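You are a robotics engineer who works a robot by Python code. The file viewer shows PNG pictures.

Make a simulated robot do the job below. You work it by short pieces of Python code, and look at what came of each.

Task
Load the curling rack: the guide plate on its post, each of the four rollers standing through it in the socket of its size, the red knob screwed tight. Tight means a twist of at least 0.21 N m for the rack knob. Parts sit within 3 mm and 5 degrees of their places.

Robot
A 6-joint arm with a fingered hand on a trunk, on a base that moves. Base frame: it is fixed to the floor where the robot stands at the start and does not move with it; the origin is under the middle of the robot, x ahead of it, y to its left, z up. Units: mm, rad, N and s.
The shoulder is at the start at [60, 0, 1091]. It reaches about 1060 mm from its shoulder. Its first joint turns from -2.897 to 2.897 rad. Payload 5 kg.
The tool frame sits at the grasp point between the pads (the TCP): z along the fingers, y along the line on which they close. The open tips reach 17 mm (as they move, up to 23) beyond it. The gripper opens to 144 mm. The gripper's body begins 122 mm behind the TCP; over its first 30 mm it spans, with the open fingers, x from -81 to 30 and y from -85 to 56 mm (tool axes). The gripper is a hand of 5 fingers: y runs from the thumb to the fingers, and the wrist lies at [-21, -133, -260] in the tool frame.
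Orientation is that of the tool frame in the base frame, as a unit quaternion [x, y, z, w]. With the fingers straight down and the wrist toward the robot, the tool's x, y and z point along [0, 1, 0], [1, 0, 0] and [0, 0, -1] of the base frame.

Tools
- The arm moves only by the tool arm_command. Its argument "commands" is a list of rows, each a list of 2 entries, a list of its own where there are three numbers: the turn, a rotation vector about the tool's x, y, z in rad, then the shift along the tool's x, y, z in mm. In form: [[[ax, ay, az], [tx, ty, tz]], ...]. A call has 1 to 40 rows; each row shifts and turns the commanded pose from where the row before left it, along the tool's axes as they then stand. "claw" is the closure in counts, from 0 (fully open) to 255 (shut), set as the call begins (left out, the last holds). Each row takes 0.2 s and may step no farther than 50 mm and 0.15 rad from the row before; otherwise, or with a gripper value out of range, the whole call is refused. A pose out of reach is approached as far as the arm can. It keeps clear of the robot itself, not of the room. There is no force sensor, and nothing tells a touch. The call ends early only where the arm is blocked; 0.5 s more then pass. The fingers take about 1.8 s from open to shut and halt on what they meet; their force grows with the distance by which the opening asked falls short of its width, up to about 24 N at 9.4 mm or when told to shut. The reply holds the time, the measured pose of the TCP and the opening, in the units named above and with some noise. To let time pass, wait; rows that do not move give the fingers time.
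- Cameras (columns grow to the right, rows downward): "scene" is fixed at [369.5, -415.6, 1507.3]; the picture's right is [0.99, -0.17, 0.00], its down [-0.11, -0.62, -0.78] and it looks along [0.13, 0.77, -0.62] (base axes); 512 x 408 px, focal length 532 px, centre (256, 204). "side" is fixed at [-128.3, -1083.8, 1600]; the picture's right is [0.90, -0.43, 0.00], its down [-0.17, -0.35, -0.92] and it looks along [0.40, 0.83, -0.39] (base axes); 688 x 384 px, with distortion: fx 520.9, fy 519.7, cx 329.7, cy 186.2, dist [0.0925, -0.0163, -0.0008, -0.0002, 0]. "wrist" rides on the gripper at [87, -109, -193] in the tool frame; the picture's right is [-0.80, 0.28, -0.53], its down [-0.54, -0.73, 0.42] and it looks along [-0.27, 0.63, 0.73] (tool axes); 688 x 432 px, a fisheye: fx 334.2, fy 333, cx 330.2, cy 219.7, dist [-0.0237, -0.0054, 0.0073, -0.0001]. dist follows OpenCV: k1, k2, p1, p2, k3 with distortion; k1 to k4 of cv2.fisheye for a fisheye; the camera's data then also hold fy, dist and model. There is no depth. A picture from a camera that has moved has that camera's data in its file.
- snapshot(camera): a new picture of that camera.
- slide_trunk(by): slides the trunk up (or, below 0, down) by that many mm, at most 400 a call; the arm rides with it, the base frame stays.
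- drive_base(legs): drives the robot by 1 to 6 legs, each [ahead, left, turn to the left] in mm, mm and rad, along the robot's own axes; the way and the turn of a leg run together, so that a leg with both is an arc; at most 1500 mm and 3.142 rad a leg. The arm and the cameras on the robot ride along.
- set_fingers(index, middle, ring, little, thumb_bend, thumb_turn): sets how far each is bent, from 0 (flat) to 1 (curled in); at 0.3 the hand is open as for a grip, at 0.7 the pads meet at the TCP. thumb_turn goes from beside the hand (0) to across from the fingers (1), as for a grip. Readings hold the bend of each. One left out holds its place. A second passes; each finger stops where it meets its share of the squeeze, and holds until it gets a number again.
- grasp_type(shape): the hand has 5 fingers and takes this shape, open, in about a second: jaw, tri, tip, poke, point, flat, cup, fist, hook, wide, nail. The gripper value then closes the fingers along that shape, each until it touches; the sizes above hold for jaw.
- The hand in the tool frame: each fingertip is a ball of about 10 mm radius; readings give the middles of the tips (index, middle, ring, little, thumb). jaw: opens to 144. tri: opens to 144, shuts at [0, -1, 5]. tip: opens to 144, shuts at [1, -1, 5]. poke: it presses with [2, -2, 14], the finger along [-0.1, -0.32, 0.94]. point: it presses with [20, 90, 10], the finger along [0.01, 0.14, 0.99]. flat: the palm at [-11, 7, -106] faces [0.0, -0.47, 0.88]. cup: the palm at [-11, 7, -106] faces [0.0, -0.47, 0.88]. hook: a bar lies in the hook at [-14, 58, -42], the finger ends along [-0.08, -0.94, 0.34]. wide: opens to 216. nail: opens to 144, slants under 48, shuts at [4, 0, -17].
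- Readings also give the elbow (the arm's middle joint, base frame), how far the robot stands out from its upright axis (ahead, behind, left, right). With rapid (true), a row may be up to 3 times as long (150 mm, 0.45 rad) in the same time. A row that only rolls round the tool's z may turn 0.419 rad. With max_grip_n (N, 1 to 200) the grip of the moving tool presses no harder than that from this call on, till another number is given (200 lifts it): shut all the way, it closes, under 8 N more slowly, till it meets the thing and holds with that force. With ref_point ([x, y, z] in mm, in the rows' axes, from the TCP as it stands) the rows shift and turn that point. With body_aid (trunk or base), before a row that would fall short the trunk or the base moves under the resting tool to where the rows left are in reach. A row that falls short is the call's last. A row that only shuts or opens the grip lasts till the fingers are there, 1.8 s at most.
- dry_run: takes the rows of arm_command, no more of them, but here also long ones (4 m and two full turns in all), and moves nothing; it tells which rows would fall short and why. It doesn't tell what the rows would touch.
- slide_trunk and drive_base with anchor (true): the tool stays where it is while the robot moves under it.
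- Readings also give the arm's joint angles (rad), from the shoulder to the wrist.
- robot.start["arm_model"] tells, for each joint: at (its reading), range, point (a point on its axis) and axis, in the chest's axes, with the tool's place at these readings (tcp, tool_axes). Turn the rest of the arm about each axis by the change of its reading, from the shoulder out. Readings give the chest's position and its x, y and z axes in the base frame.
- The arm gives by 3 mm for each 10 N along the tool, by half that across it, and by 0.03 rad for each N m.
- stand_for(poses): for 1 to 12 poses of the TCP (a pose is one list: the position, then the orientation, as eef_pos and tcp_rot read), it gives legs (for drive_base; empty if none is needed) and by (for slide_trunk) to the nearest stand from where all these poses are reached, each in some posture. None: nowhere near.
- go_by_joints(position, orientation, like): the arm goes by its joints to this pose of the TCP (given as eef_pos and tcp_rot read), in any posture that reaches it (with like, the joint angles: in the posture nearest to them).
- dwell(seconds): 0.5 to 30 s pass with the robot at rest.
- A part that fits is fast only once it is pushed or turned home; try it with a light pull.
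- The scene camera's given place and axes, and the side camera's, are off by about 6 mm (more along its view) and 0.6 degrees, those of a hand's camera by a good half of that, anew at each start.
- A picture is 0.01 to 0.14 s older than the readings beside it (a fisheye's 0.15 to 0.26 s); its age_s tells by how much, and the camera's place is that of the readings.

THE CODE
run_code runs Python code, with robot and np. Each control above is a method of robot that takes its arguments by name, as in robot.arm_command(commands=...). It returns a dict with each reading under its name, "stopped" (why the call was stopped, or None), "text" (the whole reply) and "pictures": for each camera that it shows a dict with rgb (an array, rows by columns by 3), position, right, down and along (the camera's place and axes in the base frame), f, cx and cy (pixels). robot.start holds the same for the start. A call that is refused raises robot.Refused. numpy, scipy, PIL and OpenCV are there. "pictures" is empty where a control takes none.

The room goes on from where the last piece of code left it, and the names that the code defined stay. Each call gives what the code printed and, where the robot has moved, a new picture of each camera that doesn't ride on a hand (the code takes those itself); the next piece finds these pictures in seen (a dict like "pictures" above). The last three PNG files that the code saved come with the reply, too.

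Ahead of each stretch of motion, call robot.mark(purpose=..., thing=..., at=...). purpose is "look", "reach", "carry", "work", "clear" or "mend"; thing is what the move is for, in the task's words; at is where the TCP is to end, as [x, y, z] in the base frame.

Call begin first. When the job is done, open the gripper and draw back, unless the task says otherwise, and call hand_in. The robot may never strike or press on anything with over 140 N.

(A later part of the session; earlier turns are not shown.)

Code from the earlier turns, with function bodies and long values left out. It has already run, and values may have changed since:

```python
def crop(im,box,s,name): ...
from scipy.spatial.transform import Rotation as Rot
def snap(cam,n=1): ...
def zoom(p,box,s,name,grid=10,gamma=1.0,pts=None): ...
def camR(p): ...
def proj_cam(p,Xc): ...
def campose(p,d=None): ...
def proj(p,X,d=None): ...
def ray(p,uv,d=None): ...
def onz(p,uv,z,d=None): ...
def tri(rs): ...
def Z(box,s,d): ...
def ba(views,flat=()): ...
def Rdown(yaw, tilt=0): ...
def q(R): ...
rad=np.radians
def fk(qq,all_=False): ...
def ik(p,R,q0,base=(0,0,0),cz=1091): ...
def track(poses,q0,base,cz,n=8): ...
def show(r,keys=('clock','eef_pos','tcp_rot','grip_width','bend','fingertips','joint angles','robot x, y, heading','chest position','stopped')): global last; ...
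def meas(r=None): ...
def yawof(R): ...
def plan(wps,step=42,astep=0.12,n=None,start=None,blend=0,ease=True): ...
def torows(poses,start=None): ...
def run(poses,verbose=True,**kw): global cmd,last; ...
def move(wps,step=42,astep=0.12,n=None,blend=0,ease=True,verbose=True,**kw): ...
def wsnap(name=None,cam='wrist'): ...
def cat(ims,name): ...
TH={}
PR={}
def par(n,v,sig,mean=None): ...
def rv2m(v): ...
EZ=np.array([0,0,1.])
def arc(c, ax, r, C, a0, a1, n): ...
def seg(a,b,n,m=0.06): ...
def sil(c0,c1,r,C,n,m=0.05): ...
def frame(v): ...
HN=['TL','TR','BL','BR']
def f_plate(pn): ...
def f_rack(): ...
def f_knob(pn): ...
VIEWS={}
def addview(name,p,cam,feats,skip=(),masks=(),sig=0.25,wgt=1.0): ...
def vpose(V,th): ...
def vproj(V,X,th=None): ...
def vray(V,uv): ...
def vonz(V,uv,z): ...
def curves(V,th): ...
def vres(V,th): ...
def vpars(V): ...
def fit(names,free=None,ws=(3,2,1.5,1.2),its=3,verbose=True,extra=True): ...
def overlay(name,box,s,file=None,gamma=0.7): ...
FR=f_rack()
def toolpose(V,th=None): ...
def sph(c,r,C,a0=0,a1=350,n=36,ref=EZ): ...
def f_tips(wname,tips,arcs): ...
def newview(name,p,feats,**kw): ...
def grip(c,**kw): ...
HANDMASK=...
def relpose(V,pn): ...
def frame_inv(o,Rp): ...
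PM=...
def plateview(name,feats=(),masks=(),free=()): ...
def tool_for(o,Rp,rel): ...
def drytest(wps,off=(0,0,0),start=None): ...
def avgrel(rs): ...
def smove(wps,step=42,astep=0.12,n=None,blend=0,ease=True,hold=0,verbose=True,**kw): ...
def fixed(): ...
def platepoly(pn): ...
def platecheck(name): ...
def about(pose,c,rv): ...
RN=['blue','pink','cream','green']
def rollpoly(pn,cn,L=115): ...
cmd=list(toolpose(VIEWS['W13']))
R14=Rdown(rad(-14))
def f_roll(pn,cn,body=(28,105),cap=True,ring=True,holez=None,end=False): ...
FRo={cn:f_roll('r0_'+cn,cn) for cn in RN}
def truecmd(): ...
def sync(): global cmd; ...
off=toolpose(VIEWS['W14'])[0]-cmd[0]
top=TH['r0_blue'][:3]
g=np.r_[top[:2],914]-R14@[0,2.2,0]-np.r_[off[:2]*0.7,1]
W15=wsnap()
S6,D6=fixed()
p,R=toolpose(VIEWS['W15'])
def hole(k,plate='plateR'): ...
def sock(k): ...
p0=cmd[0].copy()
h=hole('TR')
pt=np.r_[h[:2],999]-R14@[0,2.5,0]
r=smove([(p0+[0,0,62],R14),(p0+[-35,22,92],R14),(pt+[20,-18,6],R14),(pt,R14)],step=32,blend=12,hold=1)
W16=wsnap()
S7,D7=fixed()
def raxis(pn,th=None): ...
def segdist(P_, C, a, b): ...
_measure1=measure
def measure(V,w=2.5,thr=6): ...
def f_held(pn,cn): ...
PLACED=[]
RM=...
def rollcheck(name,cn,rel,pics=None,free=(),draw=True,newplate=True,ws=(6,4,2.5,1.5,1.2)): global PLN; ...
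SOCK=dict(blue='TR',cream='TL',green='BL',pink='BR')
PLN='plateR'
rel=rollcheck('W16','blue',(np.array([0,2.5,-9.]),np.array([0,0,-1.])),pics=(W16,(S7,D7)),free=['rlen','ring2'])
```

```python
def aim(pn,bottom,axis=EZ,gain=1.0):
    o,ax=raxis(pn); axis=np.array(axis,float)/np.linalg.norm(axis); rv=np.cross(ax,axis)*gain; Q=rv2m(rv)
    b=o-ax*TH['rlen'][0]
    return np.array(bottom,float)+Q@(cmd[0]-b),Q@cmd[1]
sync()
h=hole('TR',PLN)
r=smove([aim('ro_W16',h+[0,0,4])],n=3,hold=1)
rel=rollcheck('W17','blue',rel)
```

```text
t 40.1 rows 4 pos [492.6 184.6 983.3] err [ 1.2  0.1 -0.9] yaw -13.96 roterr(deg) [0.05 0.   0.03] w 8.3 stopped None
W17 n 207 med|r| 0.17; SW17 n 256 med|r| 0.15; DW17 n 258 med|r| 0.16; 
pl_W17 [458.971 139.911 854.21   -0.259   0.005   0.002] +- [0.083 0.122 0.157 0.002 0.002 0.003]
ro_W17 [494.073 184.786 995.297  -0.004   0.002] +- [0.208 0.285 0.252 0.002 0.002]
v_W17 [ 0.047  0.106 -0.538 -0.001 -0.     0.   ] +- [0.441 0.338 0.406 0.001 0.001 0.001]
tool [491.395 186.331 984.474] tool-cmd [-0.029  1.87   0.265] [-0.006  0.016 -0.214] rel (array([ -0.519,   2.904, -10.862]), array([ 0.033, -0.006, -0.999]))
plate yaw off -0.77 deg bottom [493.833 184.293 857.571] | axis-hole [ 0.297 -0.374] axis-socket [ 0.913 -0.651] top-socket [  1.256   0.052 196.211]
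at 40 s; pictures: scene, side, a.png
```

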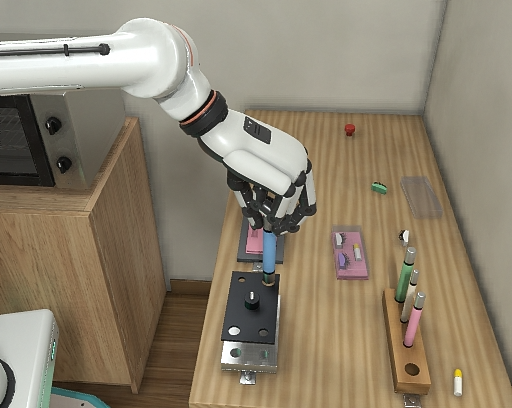

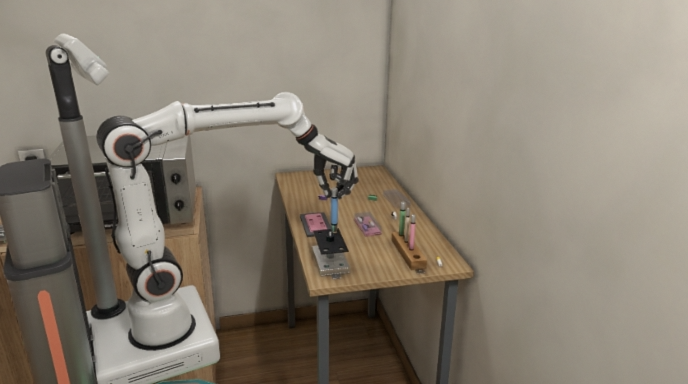

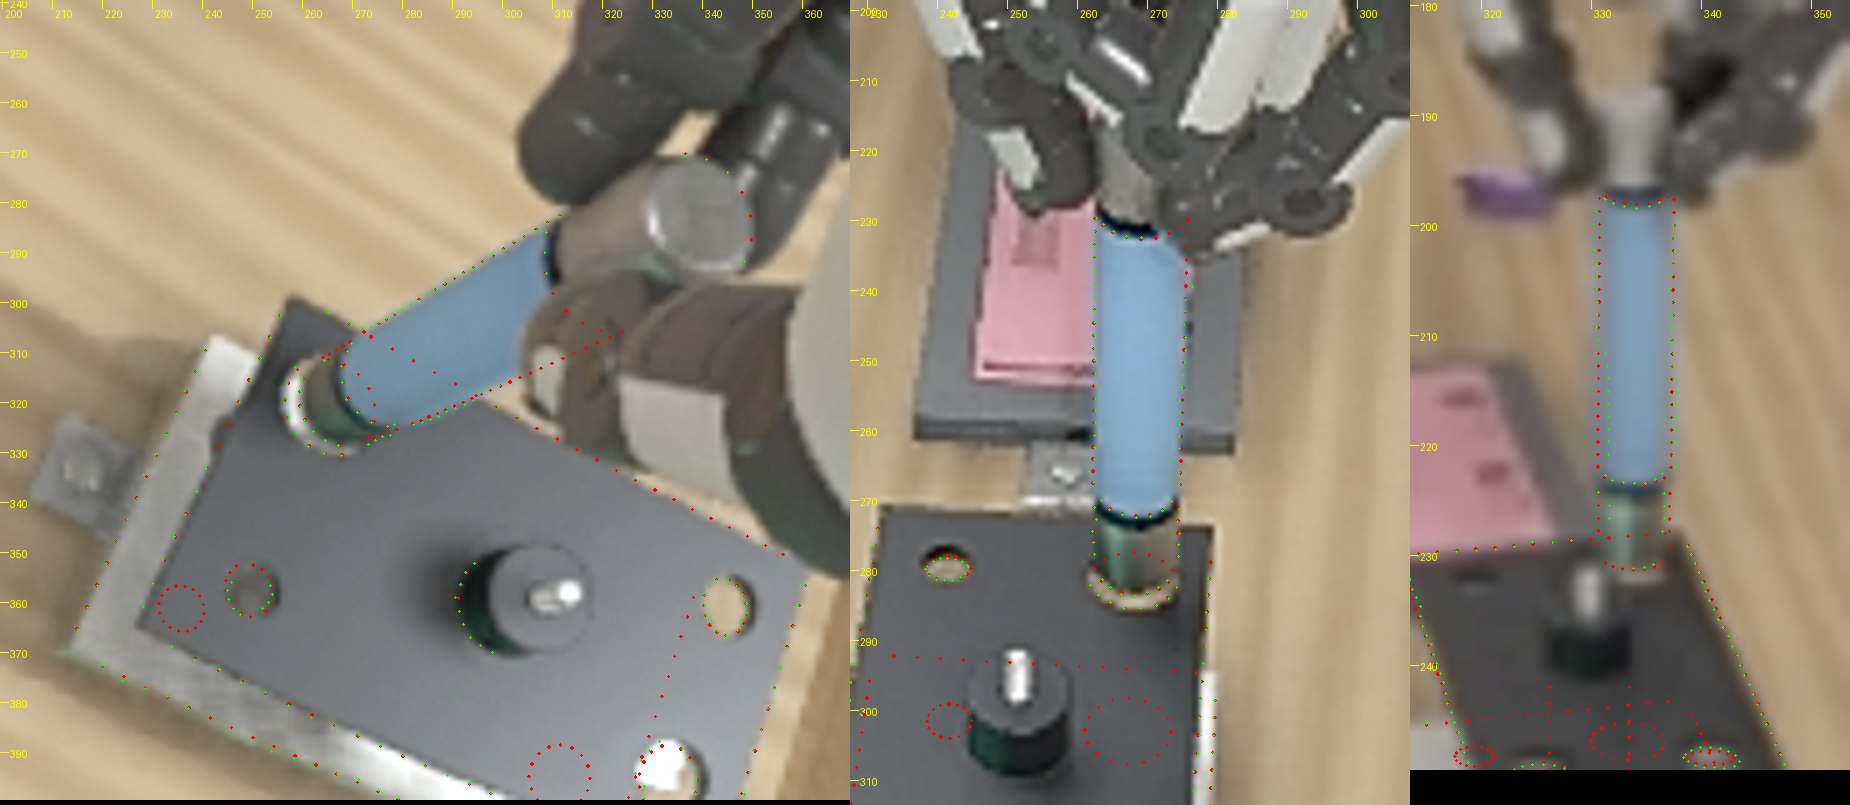

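```python
h=hole('TR',PLN);s_=sock('TR')
r=smove([aim('ro_W17',h+[0,0,1]),aim('ro_W17',h+[-0.2,0,-10]),aim('ro_W17',s_+[0,0,4])],step=10,hold=1)
rel=rollcheck('W18','blue',rel)
```

```text
t 41.8 rows 8 pos [489.8 186.1 929.5] err [-0.4  1.7 -0.2] yaw -14.05 roterr(deg) [-0.16  0.1  -0.06] w 8.7 stopped None
W18 n 153 med|r| 0.23; SW18 n 211 med|r| 0.15; DW18 n 224 med|r| 0.15; 
pl_W18 [458.808 140.054 853.955  -0.244   0.002   0.002] +- [0.086 0.124 0.16  0.002 0.002 0.004]
ro_W18 [492.192 184.498 941.628   0.005   0.001] +- [0.322 0.284 0.401 0.004 0.005]
v_W18 [ 0.839 -0.731  0.146  0.001  0.     0.   ] +- [0.419 0.354 0.414 0.001 0.001 0.001]
tool [489.868 185.542 929.625] tool-cmd [-0.319  1.094 -0.094] [-0.207 -0.018 -0.172] rel (array([ -0.081,   2.457, -12.022]), array([ 0.025, -0.002, -1.   ]))
plate yaw off 0.06 deg bottom [492.105 185.218 803.904] | axis-hole [-0.582 -0.336] axis-socket [-0.716  0.51 ] top-socket [ -0.625  -0.236 142.543]
at 42 s; pictures: scene, side, a.png
```

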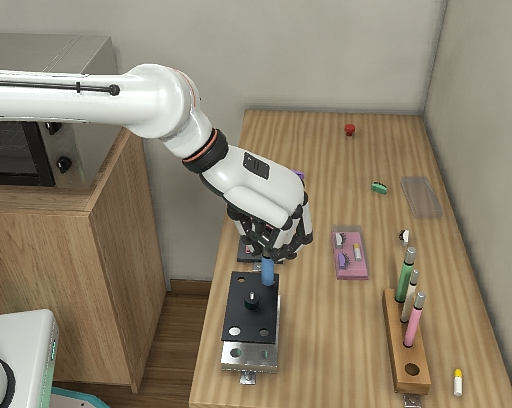

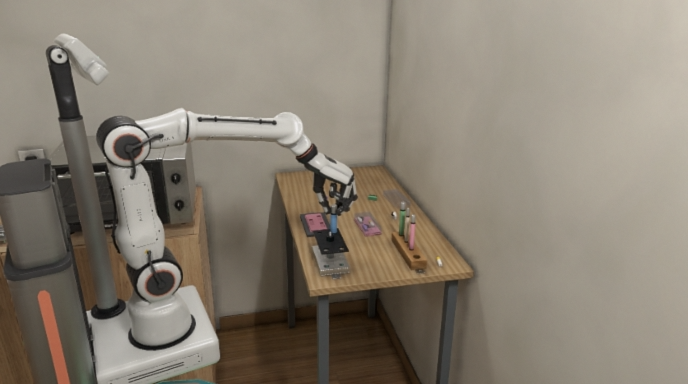

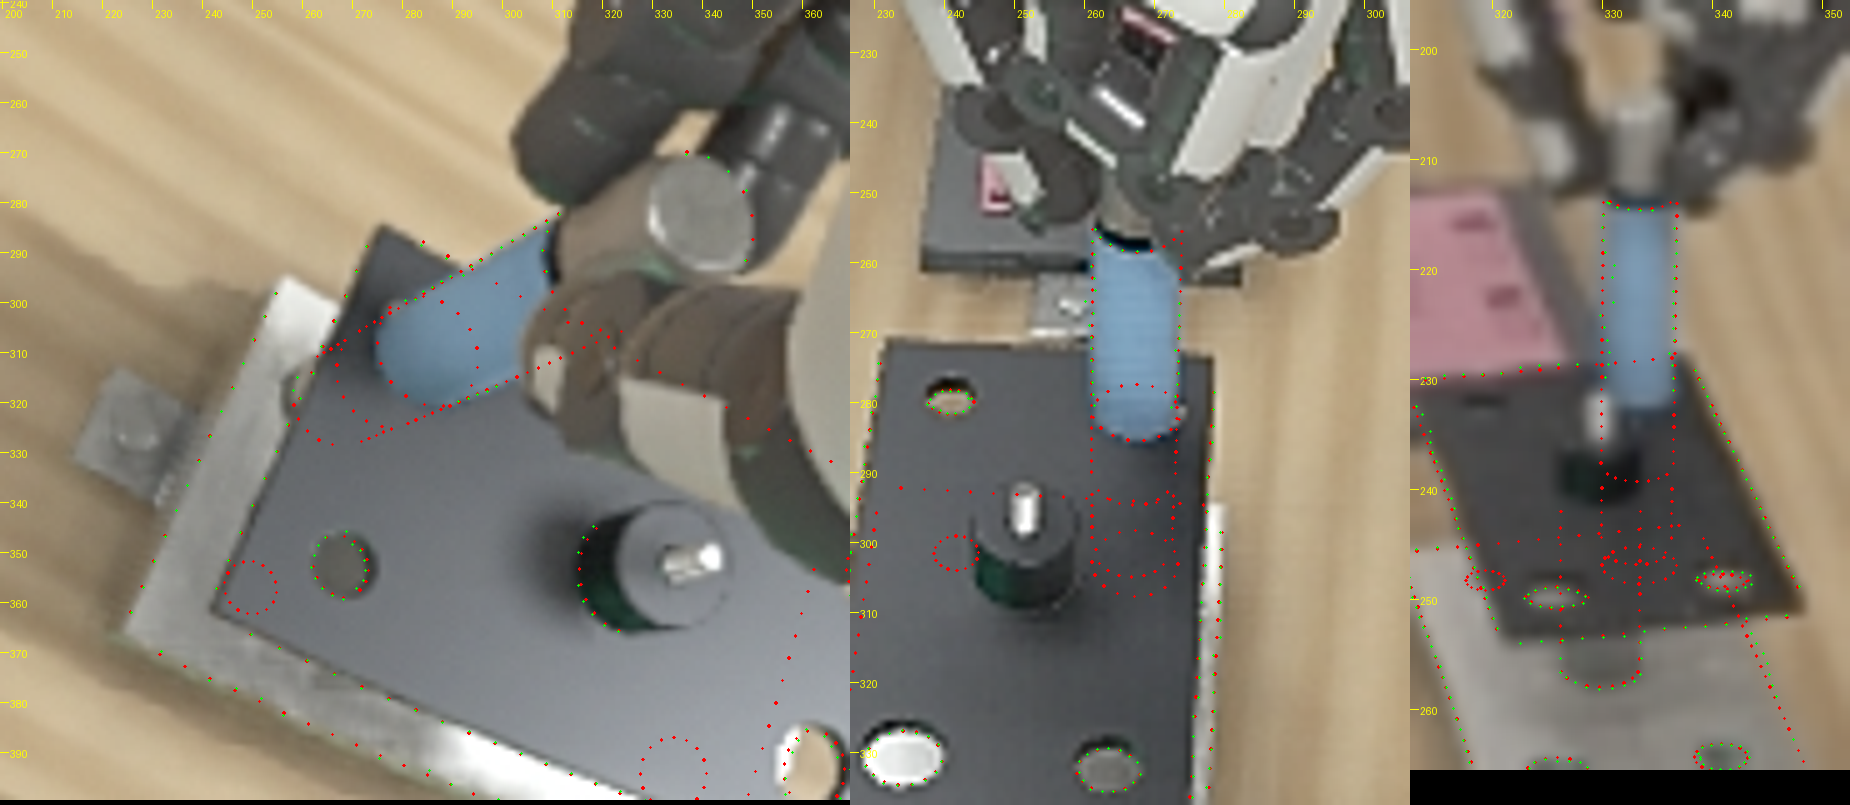

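```python
p0=cmd[0]+[0.6,-0.2,0]
r=run([(p0+[0,0,-d],cmd[1]) for d in(3,7,12,17,19,19)])
rel=rollcheck('W19','blue',rel)
```

```text
t 43.1 rows 6 pos [491.4 184.6 911.2] err [0.6 0.4 0.5] yaw -13.96 roterr(deg) [-0.16  0.1   0.03] w 8.7 stopped None
W19 n 148 med|r| 0.17; SW19 n 202 med|r| 0.15; DW19 n 214 med|r| 0.14; 
pl_W19 [458.837 140.07  853.942  -0.243   0.003   0.001] +- [0.084 0.115 0.151 0.002 0.002 0.004]
ro_W19 [493.886 183.773 921.967   0.029   0.021] +- [0.3   0.29  0.385 0.004 0.005]
v_W19 [ 0.11   0.352 -0.579 -0.001 -0.    -0.001] +- [0.402 0.343 0.37  0.001 0.001 0.001]
tool [490.397 186.332 912.04 ] tool-cmd [-0.391  2.083  1.322] [-0.225  0.126 -0.238] rel (array([-1.33 ,  3.945, -9.997]), array([ 0.007,  0.021, -1.   ]))
plate yaw off 0.14 deg bottom [490.978 187.719 784.327] | axis-hole [-0.229  0.362] axis-socket [-1.527  2.562] top-socket [  1.069  -0.96  122.881]
at 43 s; pictures: scene, side, a.png
```

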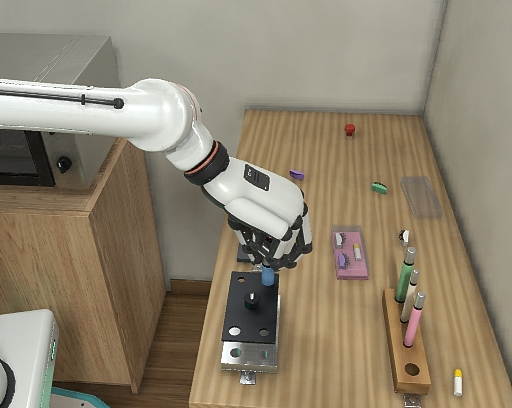

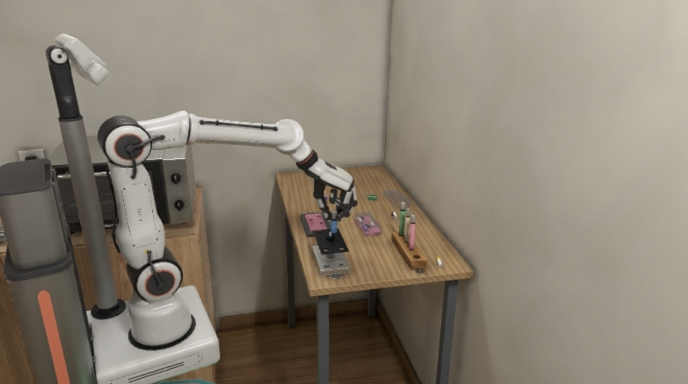

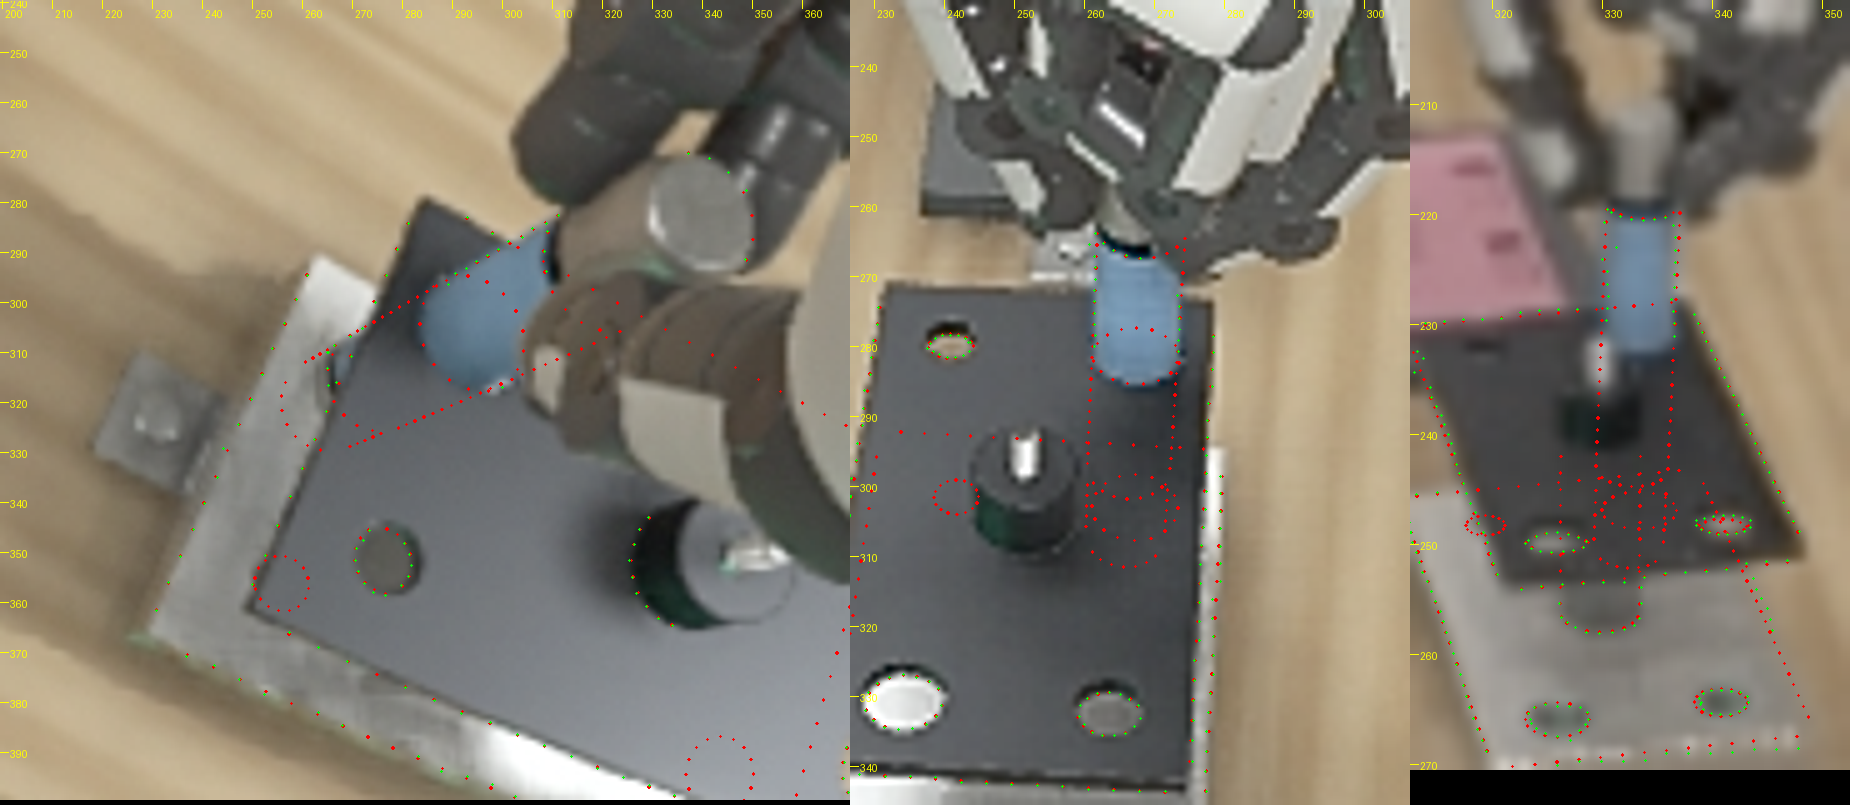

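```python
robot.mark(purpose='clear',thing='blue roller',at=[510,178,965])
p0=cmd[0].copy();R0=cmd[1].copy()
r=run([(p0,R0)]*3+plan([(p0+[0,0,35],R0),(p0+[22,-8,58],Rdown(rad(-4)))],step=22,blend=8),claw=190)
robot.mark(purpose='reach',thing='cream roller',at=[701,102,914])
r=robot.grasp_type(shape='tip');show(r)
W20=wsnap('b.png');S8,D8=fixed()
par('rp_blue',np.r_[sock('TR')[:2],921,0,0],[2,2,6,.005,.005]);FB=f_roll('rp_blue','blue',body=(28,62))
newview('W20',W20,[FB,f_plate(PLN),FR],skip=['bore','stud','post','rs1','rs3','re1'],masks=[[(352,320),(362,285),(400,240),(520,200),(688,250),(688,432),(380,385),(300,420),(268,400),(290,360),(340,335)]])
addview('S8',S8,'scene',[FB]);addview('D8',D8,'side',[FB],sig=.4)
VIEWS['W20']['occ3']=dict(plate=PLN,rollers=[('rp_blue','blue')])
fit(['W20','S8','D8'],free=['v_W20','rp_blue'],ws=(4,2.5,1.5,1.2),extra=False)
cat([overlay('W20',(180,250,340,420),5),overlay('S8',(225,225,305,350),7)],'a.png')
```

```text
t 46.3 rows 8 pos [513.2 177.  967.4] err [ 0.4  0.8 -1.3] yaw -3.89 roterr(deg) [ 0.   -0.    0.11] w 35.8 stopped None
clock 47.2
eef_pos [514.9, 176.0, 967.8]
tcp_rot [0.731, 0.683, 0.0, 0.0]
grip_width 138.3
bend [0.31, 0.92, 0.95, 0.96, 0.33, 0.98]
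fingertips [[1.0, 80.8, 4.4], [-12.1, -5.8, -64.1], [-34.8, -9.9, -77.9], [-51.0, -12.0, -88.7], [-0.2, -81.2, 3.1]]
joint angles [-0.014, -0.117, 0.0, 1.778, -0.33, 0.976, -0.145]
robot x, y, heading [-89.4, 155.9, 0.001]
chest position [-90.8, 157.6, 870.9]
stopped None
W20 n 160 med|r| 0.16; S8 n 62 med|r| 0.16; D8 n 56 med|r| 0.22; 
rp_blue [492.24  185.148 922.241  -0.001  -0.002] +- [0.16  0.18  0.282 0.004 0.003]
at 47 s; pictures: scene, side, b.png, a.png
```

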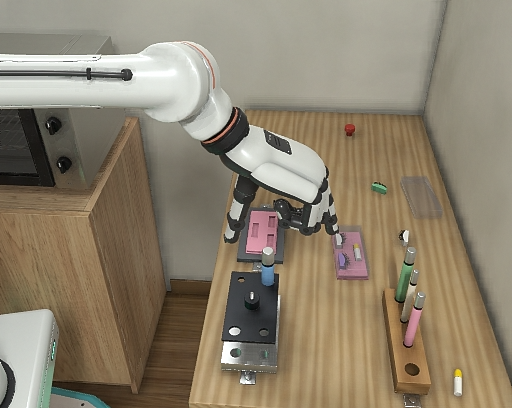

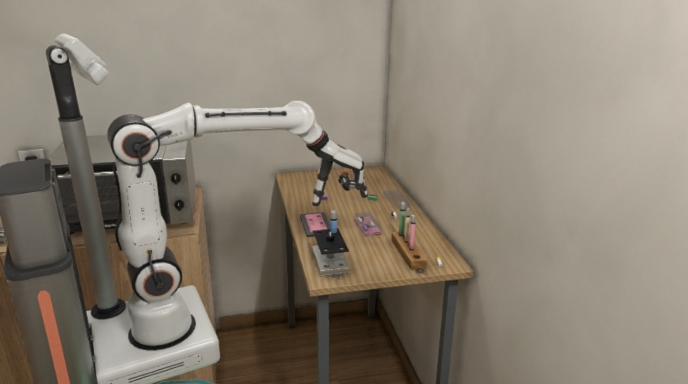

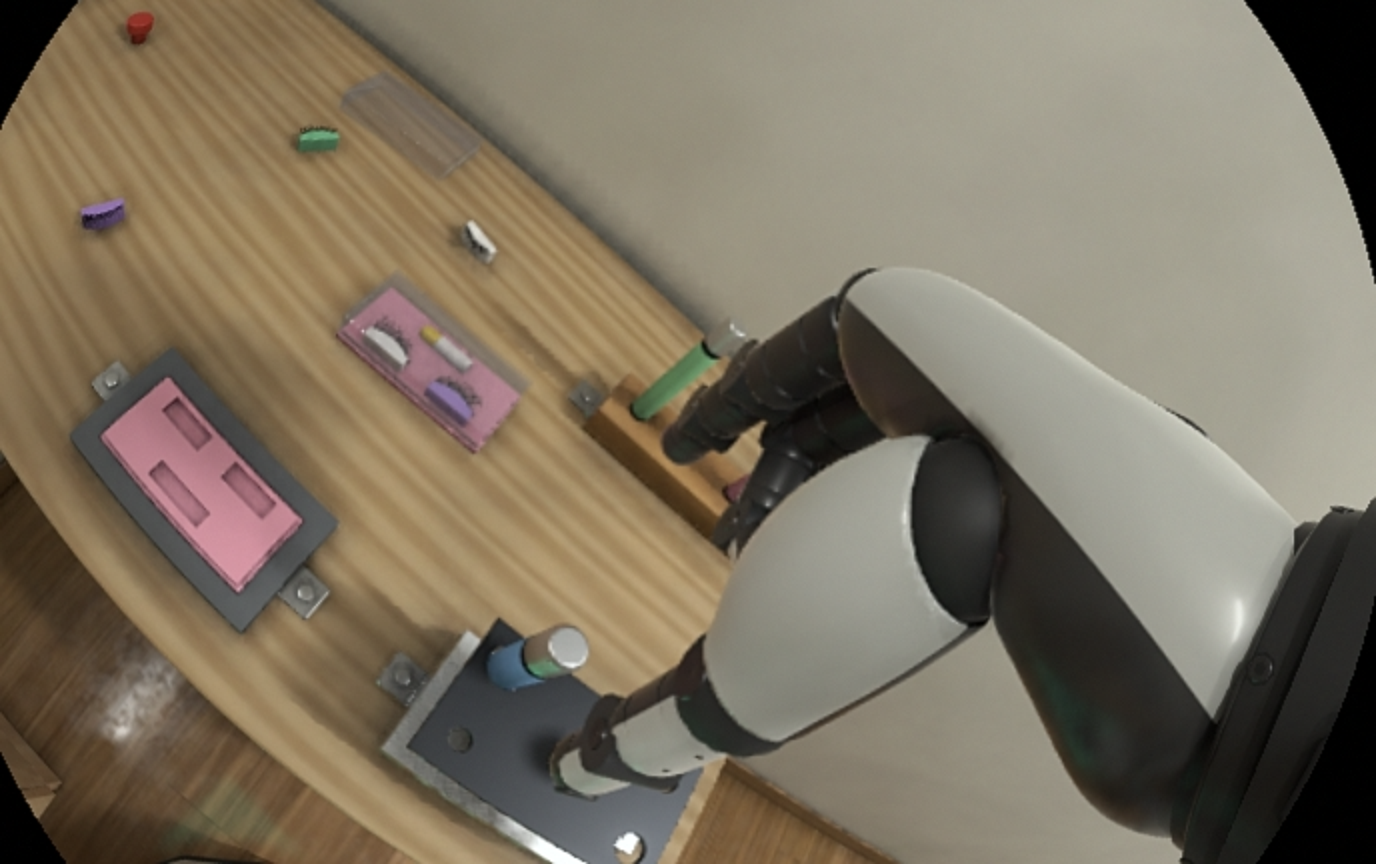

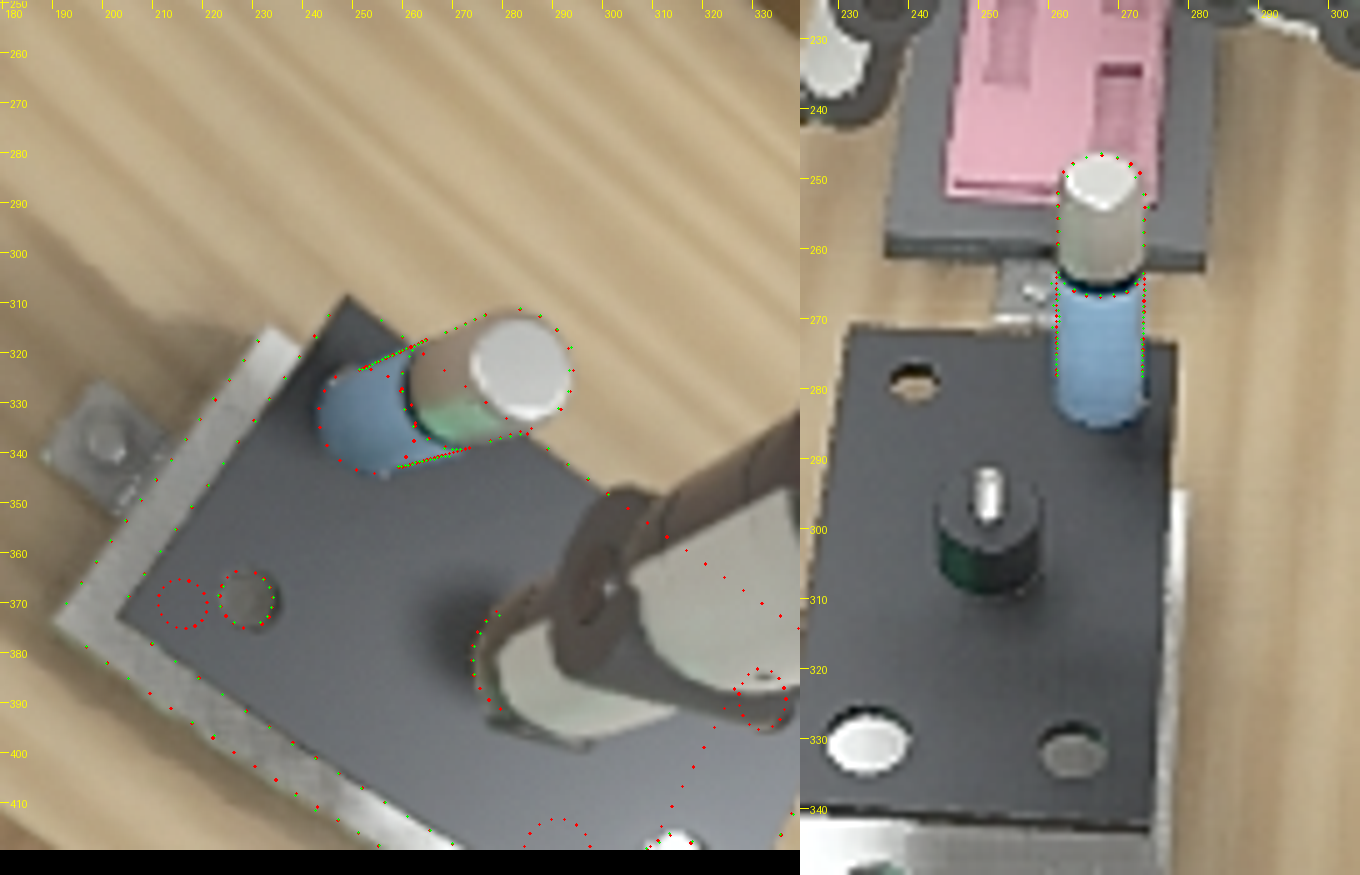

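```python
PLACED.append(('rp_blue','blue'))
sync(); Ry=Rdown(rad(28))
top=TH['r0_cream'][:3]
r=smove([(np.r_[top[:2]+[-25,10],966],Ry),(np.r_[top[:2]+[0.5,-1],946],Ry)],step=40,blend=12,hold=1,claw=200);show(r,('fingertips','joint angles'))
W21=wsnap()
newview('W21',W21,[FRo[c] for c in RN[1:]],masks=[HANDMASK[0]])
fit(['W21'],free=['v_W21'],extra=False)
fit(['S4r','D4r','S0r','W14','W15','W21'],free=['r0_'+c for c in RN[1:]]+['v_W14','v_W15','v_W21'],ws=(2,1.5,1.2))
p,R=toolpose(VIEWS['W21']);print(p,p-cmd[0],np.degrees(Rot.from_matrix(R@cmd[1].T).as_rotvec()))
overlay('W21',(200,200,400,400),5,'a.png')
```

```text
t 50.1 rows 8 pos [703.4 100.8 946.5] err [ 1.2 -0.2  0.5] yaw 27.99 roterr(deg) [-0.24  0.28 -0.01] w 32.3 stopped None
fingertips [[-0.2, 24.9, 5.4], [-12.3, -4.9, -66.6], [-35.3, -9.3, -79.4], [-51.0, -12.0, -88.7], [0.7, -26.9, 4.4]]
joint angles [0.218, 0.604, 0.0, 0.894, 0.047, 1.372, -1.171]
W21 n 154 med|r| 0.16; 
S4r n 186 med|r| 0.17; D4r n 160 med|r| 0.32; S0r n 189 med|r| 0.18; W14 n 235 med|r| 0.16; W15 n 219 med|r| 0.18; W21 n 154 med|r| 0.18; 
r0_cream [702.051 102.308 923.184   0.001  -0.011] +- [0.191 0.147 0.297 0.002 0.003]
r0_green [713.649 146.95  922.931   0.004  -0.006] +- [0.235 0.198 0.326 0.002 0.004]
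r0_pink [691.394  57.524 922.508  -0.002  -0.003] +- [0.139 0.126 0.251 0.002 0.002]
[701.073 101.807 945.631] [-1.167  0.823 -0.369] [-0.221  0.256 -0.053]
at 50 s; pictures: scene, side, a.png
```

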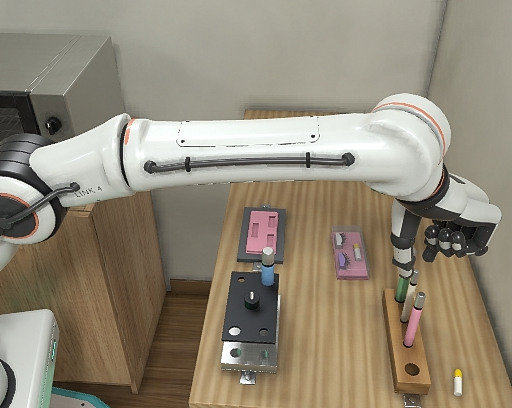

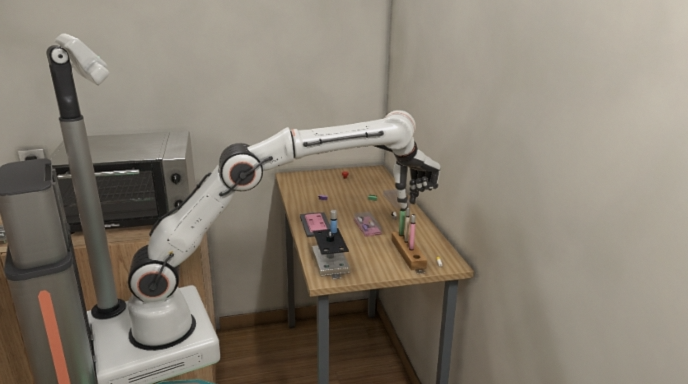

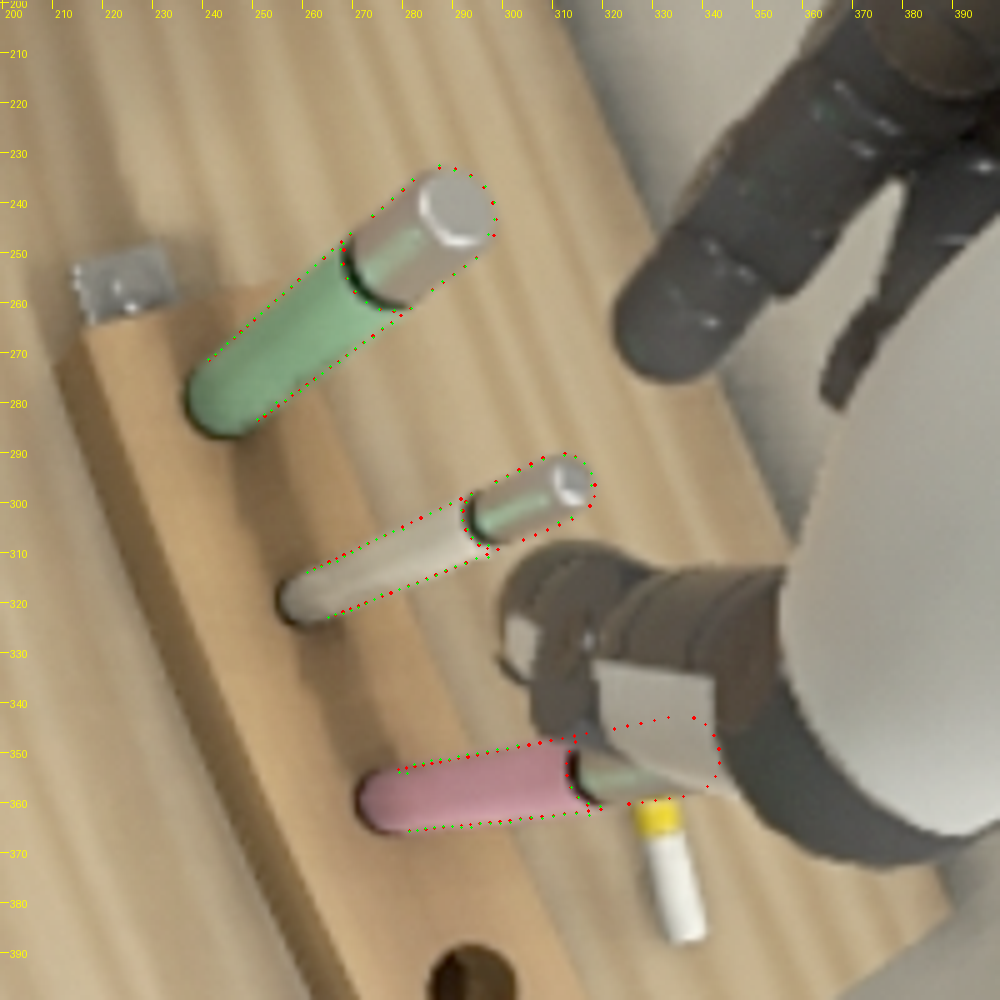

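```python
off=toolpose(VIEWS['W21'])[0]-cmd[0]; top=TH['r0_cream'][:3]
g=np.r_[top[:2],914]-Ry@[0.4,-0.3,0]-np.r_[off[:2],0]
r=smove([(g+[0,0,22],Ry),(g,Ry)],n=3,hold=1,claw=208)
W22=wsnap()
newview('W22',W22,[FRo[c] for c in RN[1:]],masks=[HANDMASK[0],[(310,262),(320,225),(360,190),(400,240),(362,285),(345,285),(320,283)]])
fit(['W22'],free=['v_W22'],extra=False)
p,R=toolpose(VIEWS['W22']);print(p,p-cmd[0],'roller top in tool',R.T@(top-p),r['fingertips'])
overlay('W22',(240,220,400,380),6,'a.png')
```

```text
t 51.4 rows 4 pos [702.6 101.3 914.6] err [-1.1  0.   0.6] yaw 27.99 roterr(deg) [-0.24  0.28 -0.01] w 23.8 stopped None
W22 n 129 med|r| 0.13; 
[702.489 102.755 914.113] [-1.181  1.482  0.113] roller top in tool [-0.197 -0.641 -9.069] [[0.2, 23.2, 6.1], [-12.3, -4.9, -66.6], [-35.1, -9.8, -77.6], [-51.0, -12.0, -88.7], [0.7, -24.1, 3.4]]
at 51 s; pictures: scene, side, a.png
```

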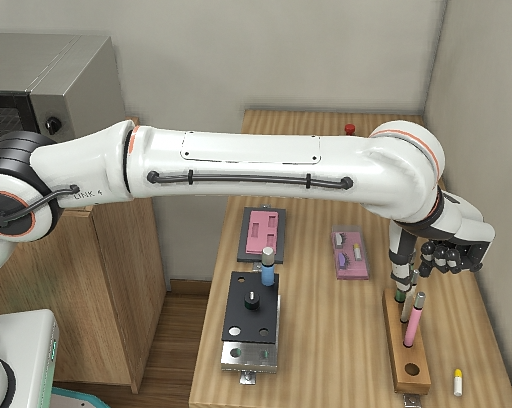

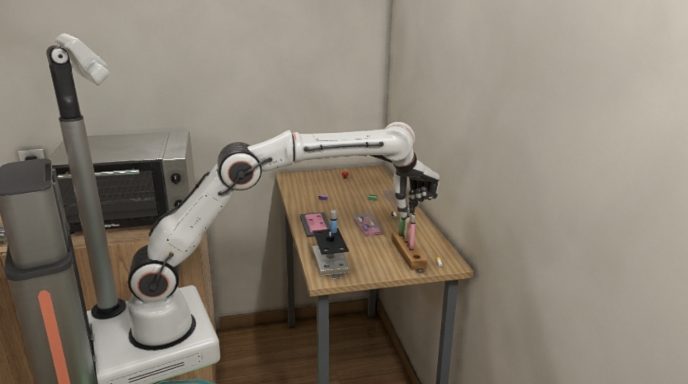

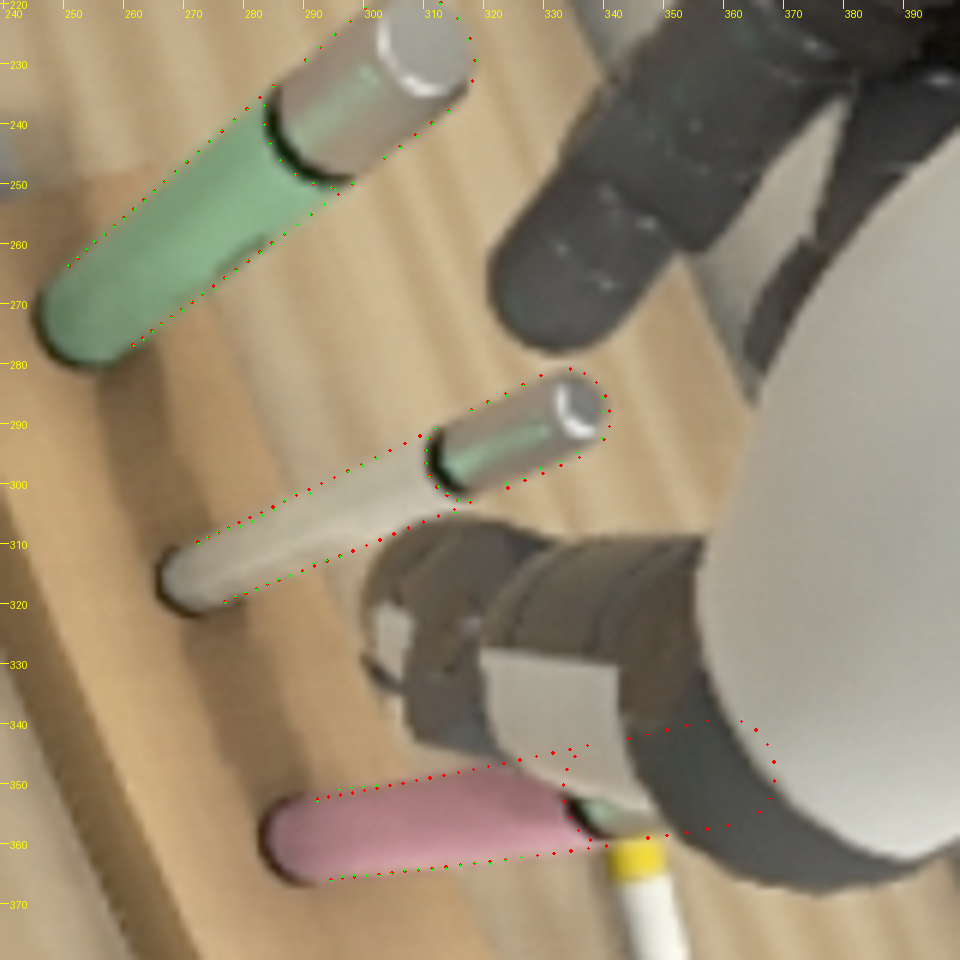

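```python
r=run([tuple(cmd)]*5,claw=255,max_grip_n=10);show(r,('fingertips','bend'))
Wa=wsnap()
robot.mark(purpose='carry',thing='cream roller',at=[450,195,913])
p0=cmd[0].copy()
r=smove([(p0+[0,0,40],Ry)],n=3,hold=1);show(r,('fingertips',))
Wb=wsnap()
cat([zoom(Wa,(240,240,380,360),6,None,gamma=0.7),zoom(Wb,(240,240,380,360),6,None,gamma=0.7)],'a.png')
```

```text
t 53.6 rows 5 pos [702.7 101.4 914.8] err [-1.   0.1  0.8] yaw 27.99 roterr(deg) [-0.24  0.28 -0.01] w 3.7 stopped None
fingertips [[1.4, 10.4, 5.8], [-11.2, -2.5, -82.0], [-35.9, -8.0, -92.7], [-52.3, -8.4, -99.7], [0.5, -14.7, 4.0]]
bend [0.68, 1.0, 1.0, 1.0, 0.68, 1.0]
t 54.8 rows 4 pos [704.8 103.5 953.5] err [ 1.1  2.2 -0.5] yaw 27.99 roterr(deg) [-0.24  0.28 -0.01] w 3.4 stopped None
fingertips [[1.4, 10.4, 5.8], [-11.8, -4.0, -83.1], [-36.8, -6.5, -93.4], [-53.0, -8.2, -99.3], [0.5, -14.7, 4.0]]
at 55 s; pictures: scene, side, a.png
```

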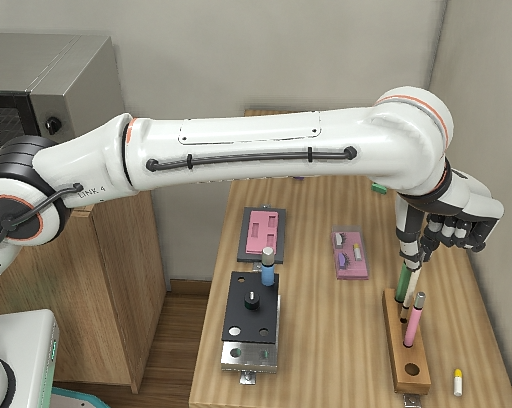

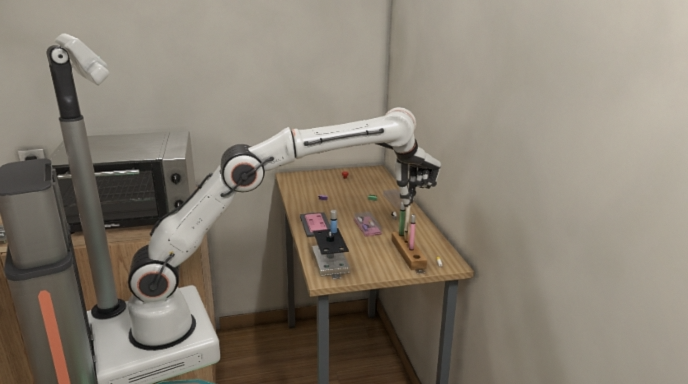

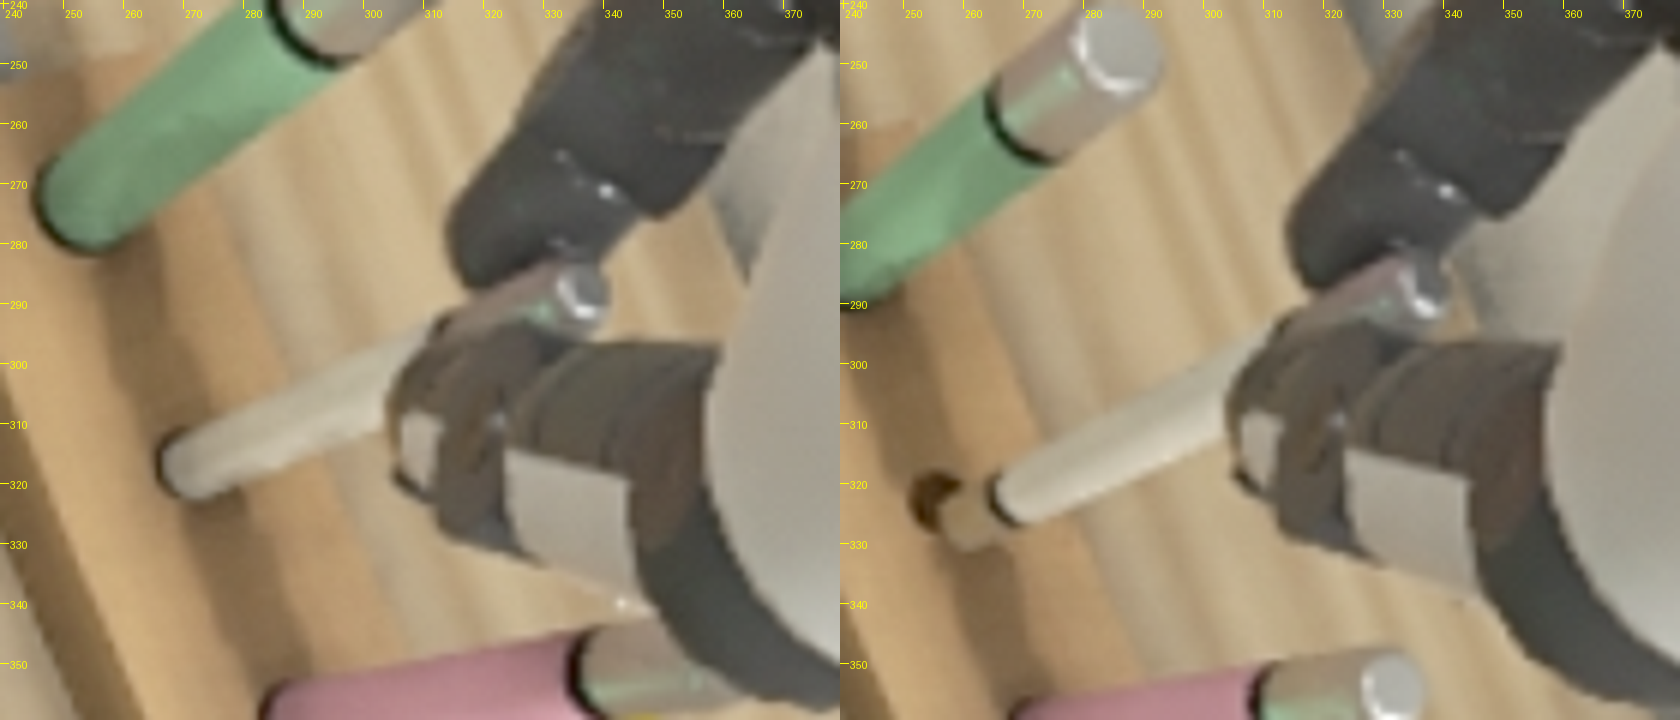

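```python
par('ro_b',np.r_[toolpose(VIEWS['W22'])[0]+[0,-1,49],0,0],[2,2,1,.1,.1])
newview('Wb',Wb,[f_held('ro_b','cream'),FRo['green'],FRo['pink']],masks=RM)
p,R=toolpose(VIEWS['Wb']);ax=R@np.array([0,0.05,-1]);TH['ro_b'][:]=np.r_[p+R@[0.5,-2,-9],np.cross(EZ,ax)[:2]];PR['ro_b'][0][:]=TH['ro_b']
fit(['Wb'],free=['v_Wb','ro_b'],ws=(4,2.5,1.5,1.2),extra=False)
p,R=toolpose(VIEWS['Wb']);o,ax=raxis('ro_b');rel=(R.T@(o-p),R.T@ax);print(rel)
overlay('Wb',(240,240,380,360),6,'b.png')
def pose_for(bottom,yaw,rel,gain=1):
    R=Rdown(rad(yaw)); R=rv2m(np.cross(R@rel[1],EZ)*gain)@R
    return np.array(bottom,float)-R@(rel[0]-rel[1]*TH['rlen'][0]),R
sync();h=hole('TL',PLN);pt,Rt=pose_for(h+[0,0,14],31,rel);print(pt)
```

```text
Wb n 183 med|r| 0.16; 
ro_b [700.125 102.787 962.     -0.03    0.011] +- [0.755 0.313 0.913 0.003 0.004]
(array([ 1.106, -3.013, -8.628]), array([ 0.02 ,  0.019, -1.   ]))
[453.211 196.734 997.259]
at 55 s; pictures: scene, side, b.png
```

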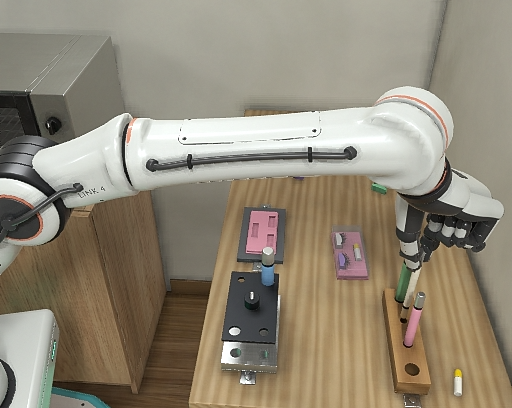

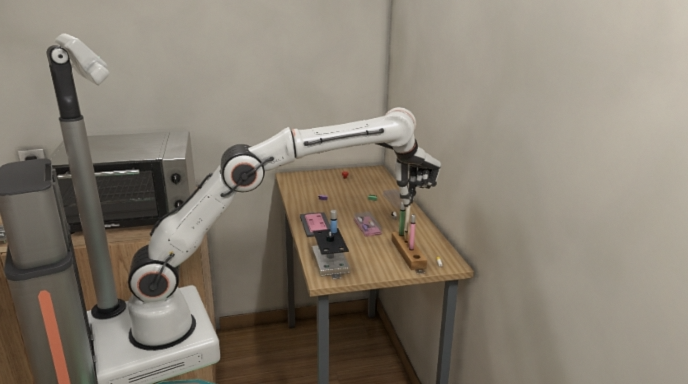

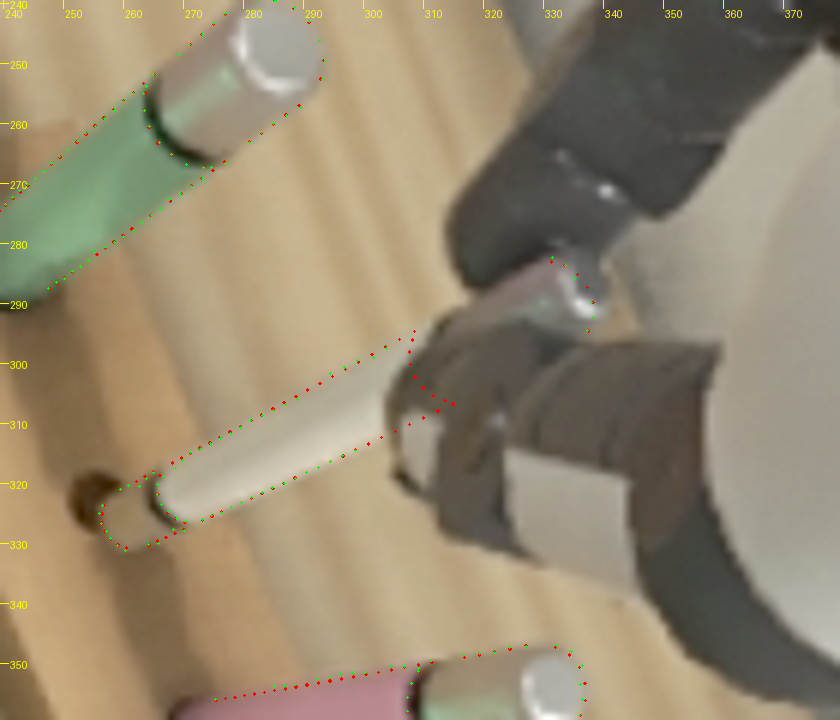

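```python
r=smove([([675,118,985],Ry),([520,232,1003],Rt),([470,232,1003],Rt),(pt,Rt)],step=34,blend=14,hold=1);show(r,('fingertips',))
RM=[[(357,315),(362,285),(400,240),(520,200),(688,250),(688,432),(380,362),(342,345),(308,335),(299,312),(306,294),(322,290),(345,294),(357,294)],[(310,274),(325,235),(360,190),(400,240),(362,285),(345,290),(340,280),(330,280),(320,290),(312,286)]]
rel=rollcheck('W23','cream',rel)
```

```text
t 58.1 rows 12 pos [454.4 195.4 996.9] err [ 1.2 -1.3 -0.4] yaw 31.07 roterr(deg) [-0.28  0.03  0.08] w 3.4 stopped None
fingertips [[1.4, 10.4, 5.8], [-11.8, -4.0, -83.1], [-36.0, -6.4, -93.2], [-53.0, -8.2, -99.3], [0.5, -14.7, 4.0]]
W23 n 202 med|r| 0.12; SW23 n 247 med|r| 0.18; DW23 n 255 med|r| 0.15; 
pl_W23 [458.846 139.982 854.035  -0.242   0.003   0.   ] +- [0.087 0.132 0.171 0.002 0.002 0.003]
ro_W23 [ 452.181  196.677 1006.585   -0.005    0.032] +- [0.293 0.353 0.345 0.003 0.003]
v_W23 [-0.239  0.388 -0.156 -0.001 -0.     0.001] +- [0.435 0.405 0.408 0.001 0.001 0.001]
tool [452.859 197.359 996.2  ] tool-cmd [-0.353  0.625 -1.059] [-0.211  0.078 -0.033] rel (array([ -0.055,  -0.765, -10.401]), array([ 0.005,  0.046, -0.999]))
plate yaw off 0.20 deg bottom [447.75  195.979 868.932] | axis-hole [-2.681  0.103] axis-socket [-4.668  0.247] top-socket [  2.012   1.298 207.5  ]
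at 58 s; pictures: scene, side, a.png
```

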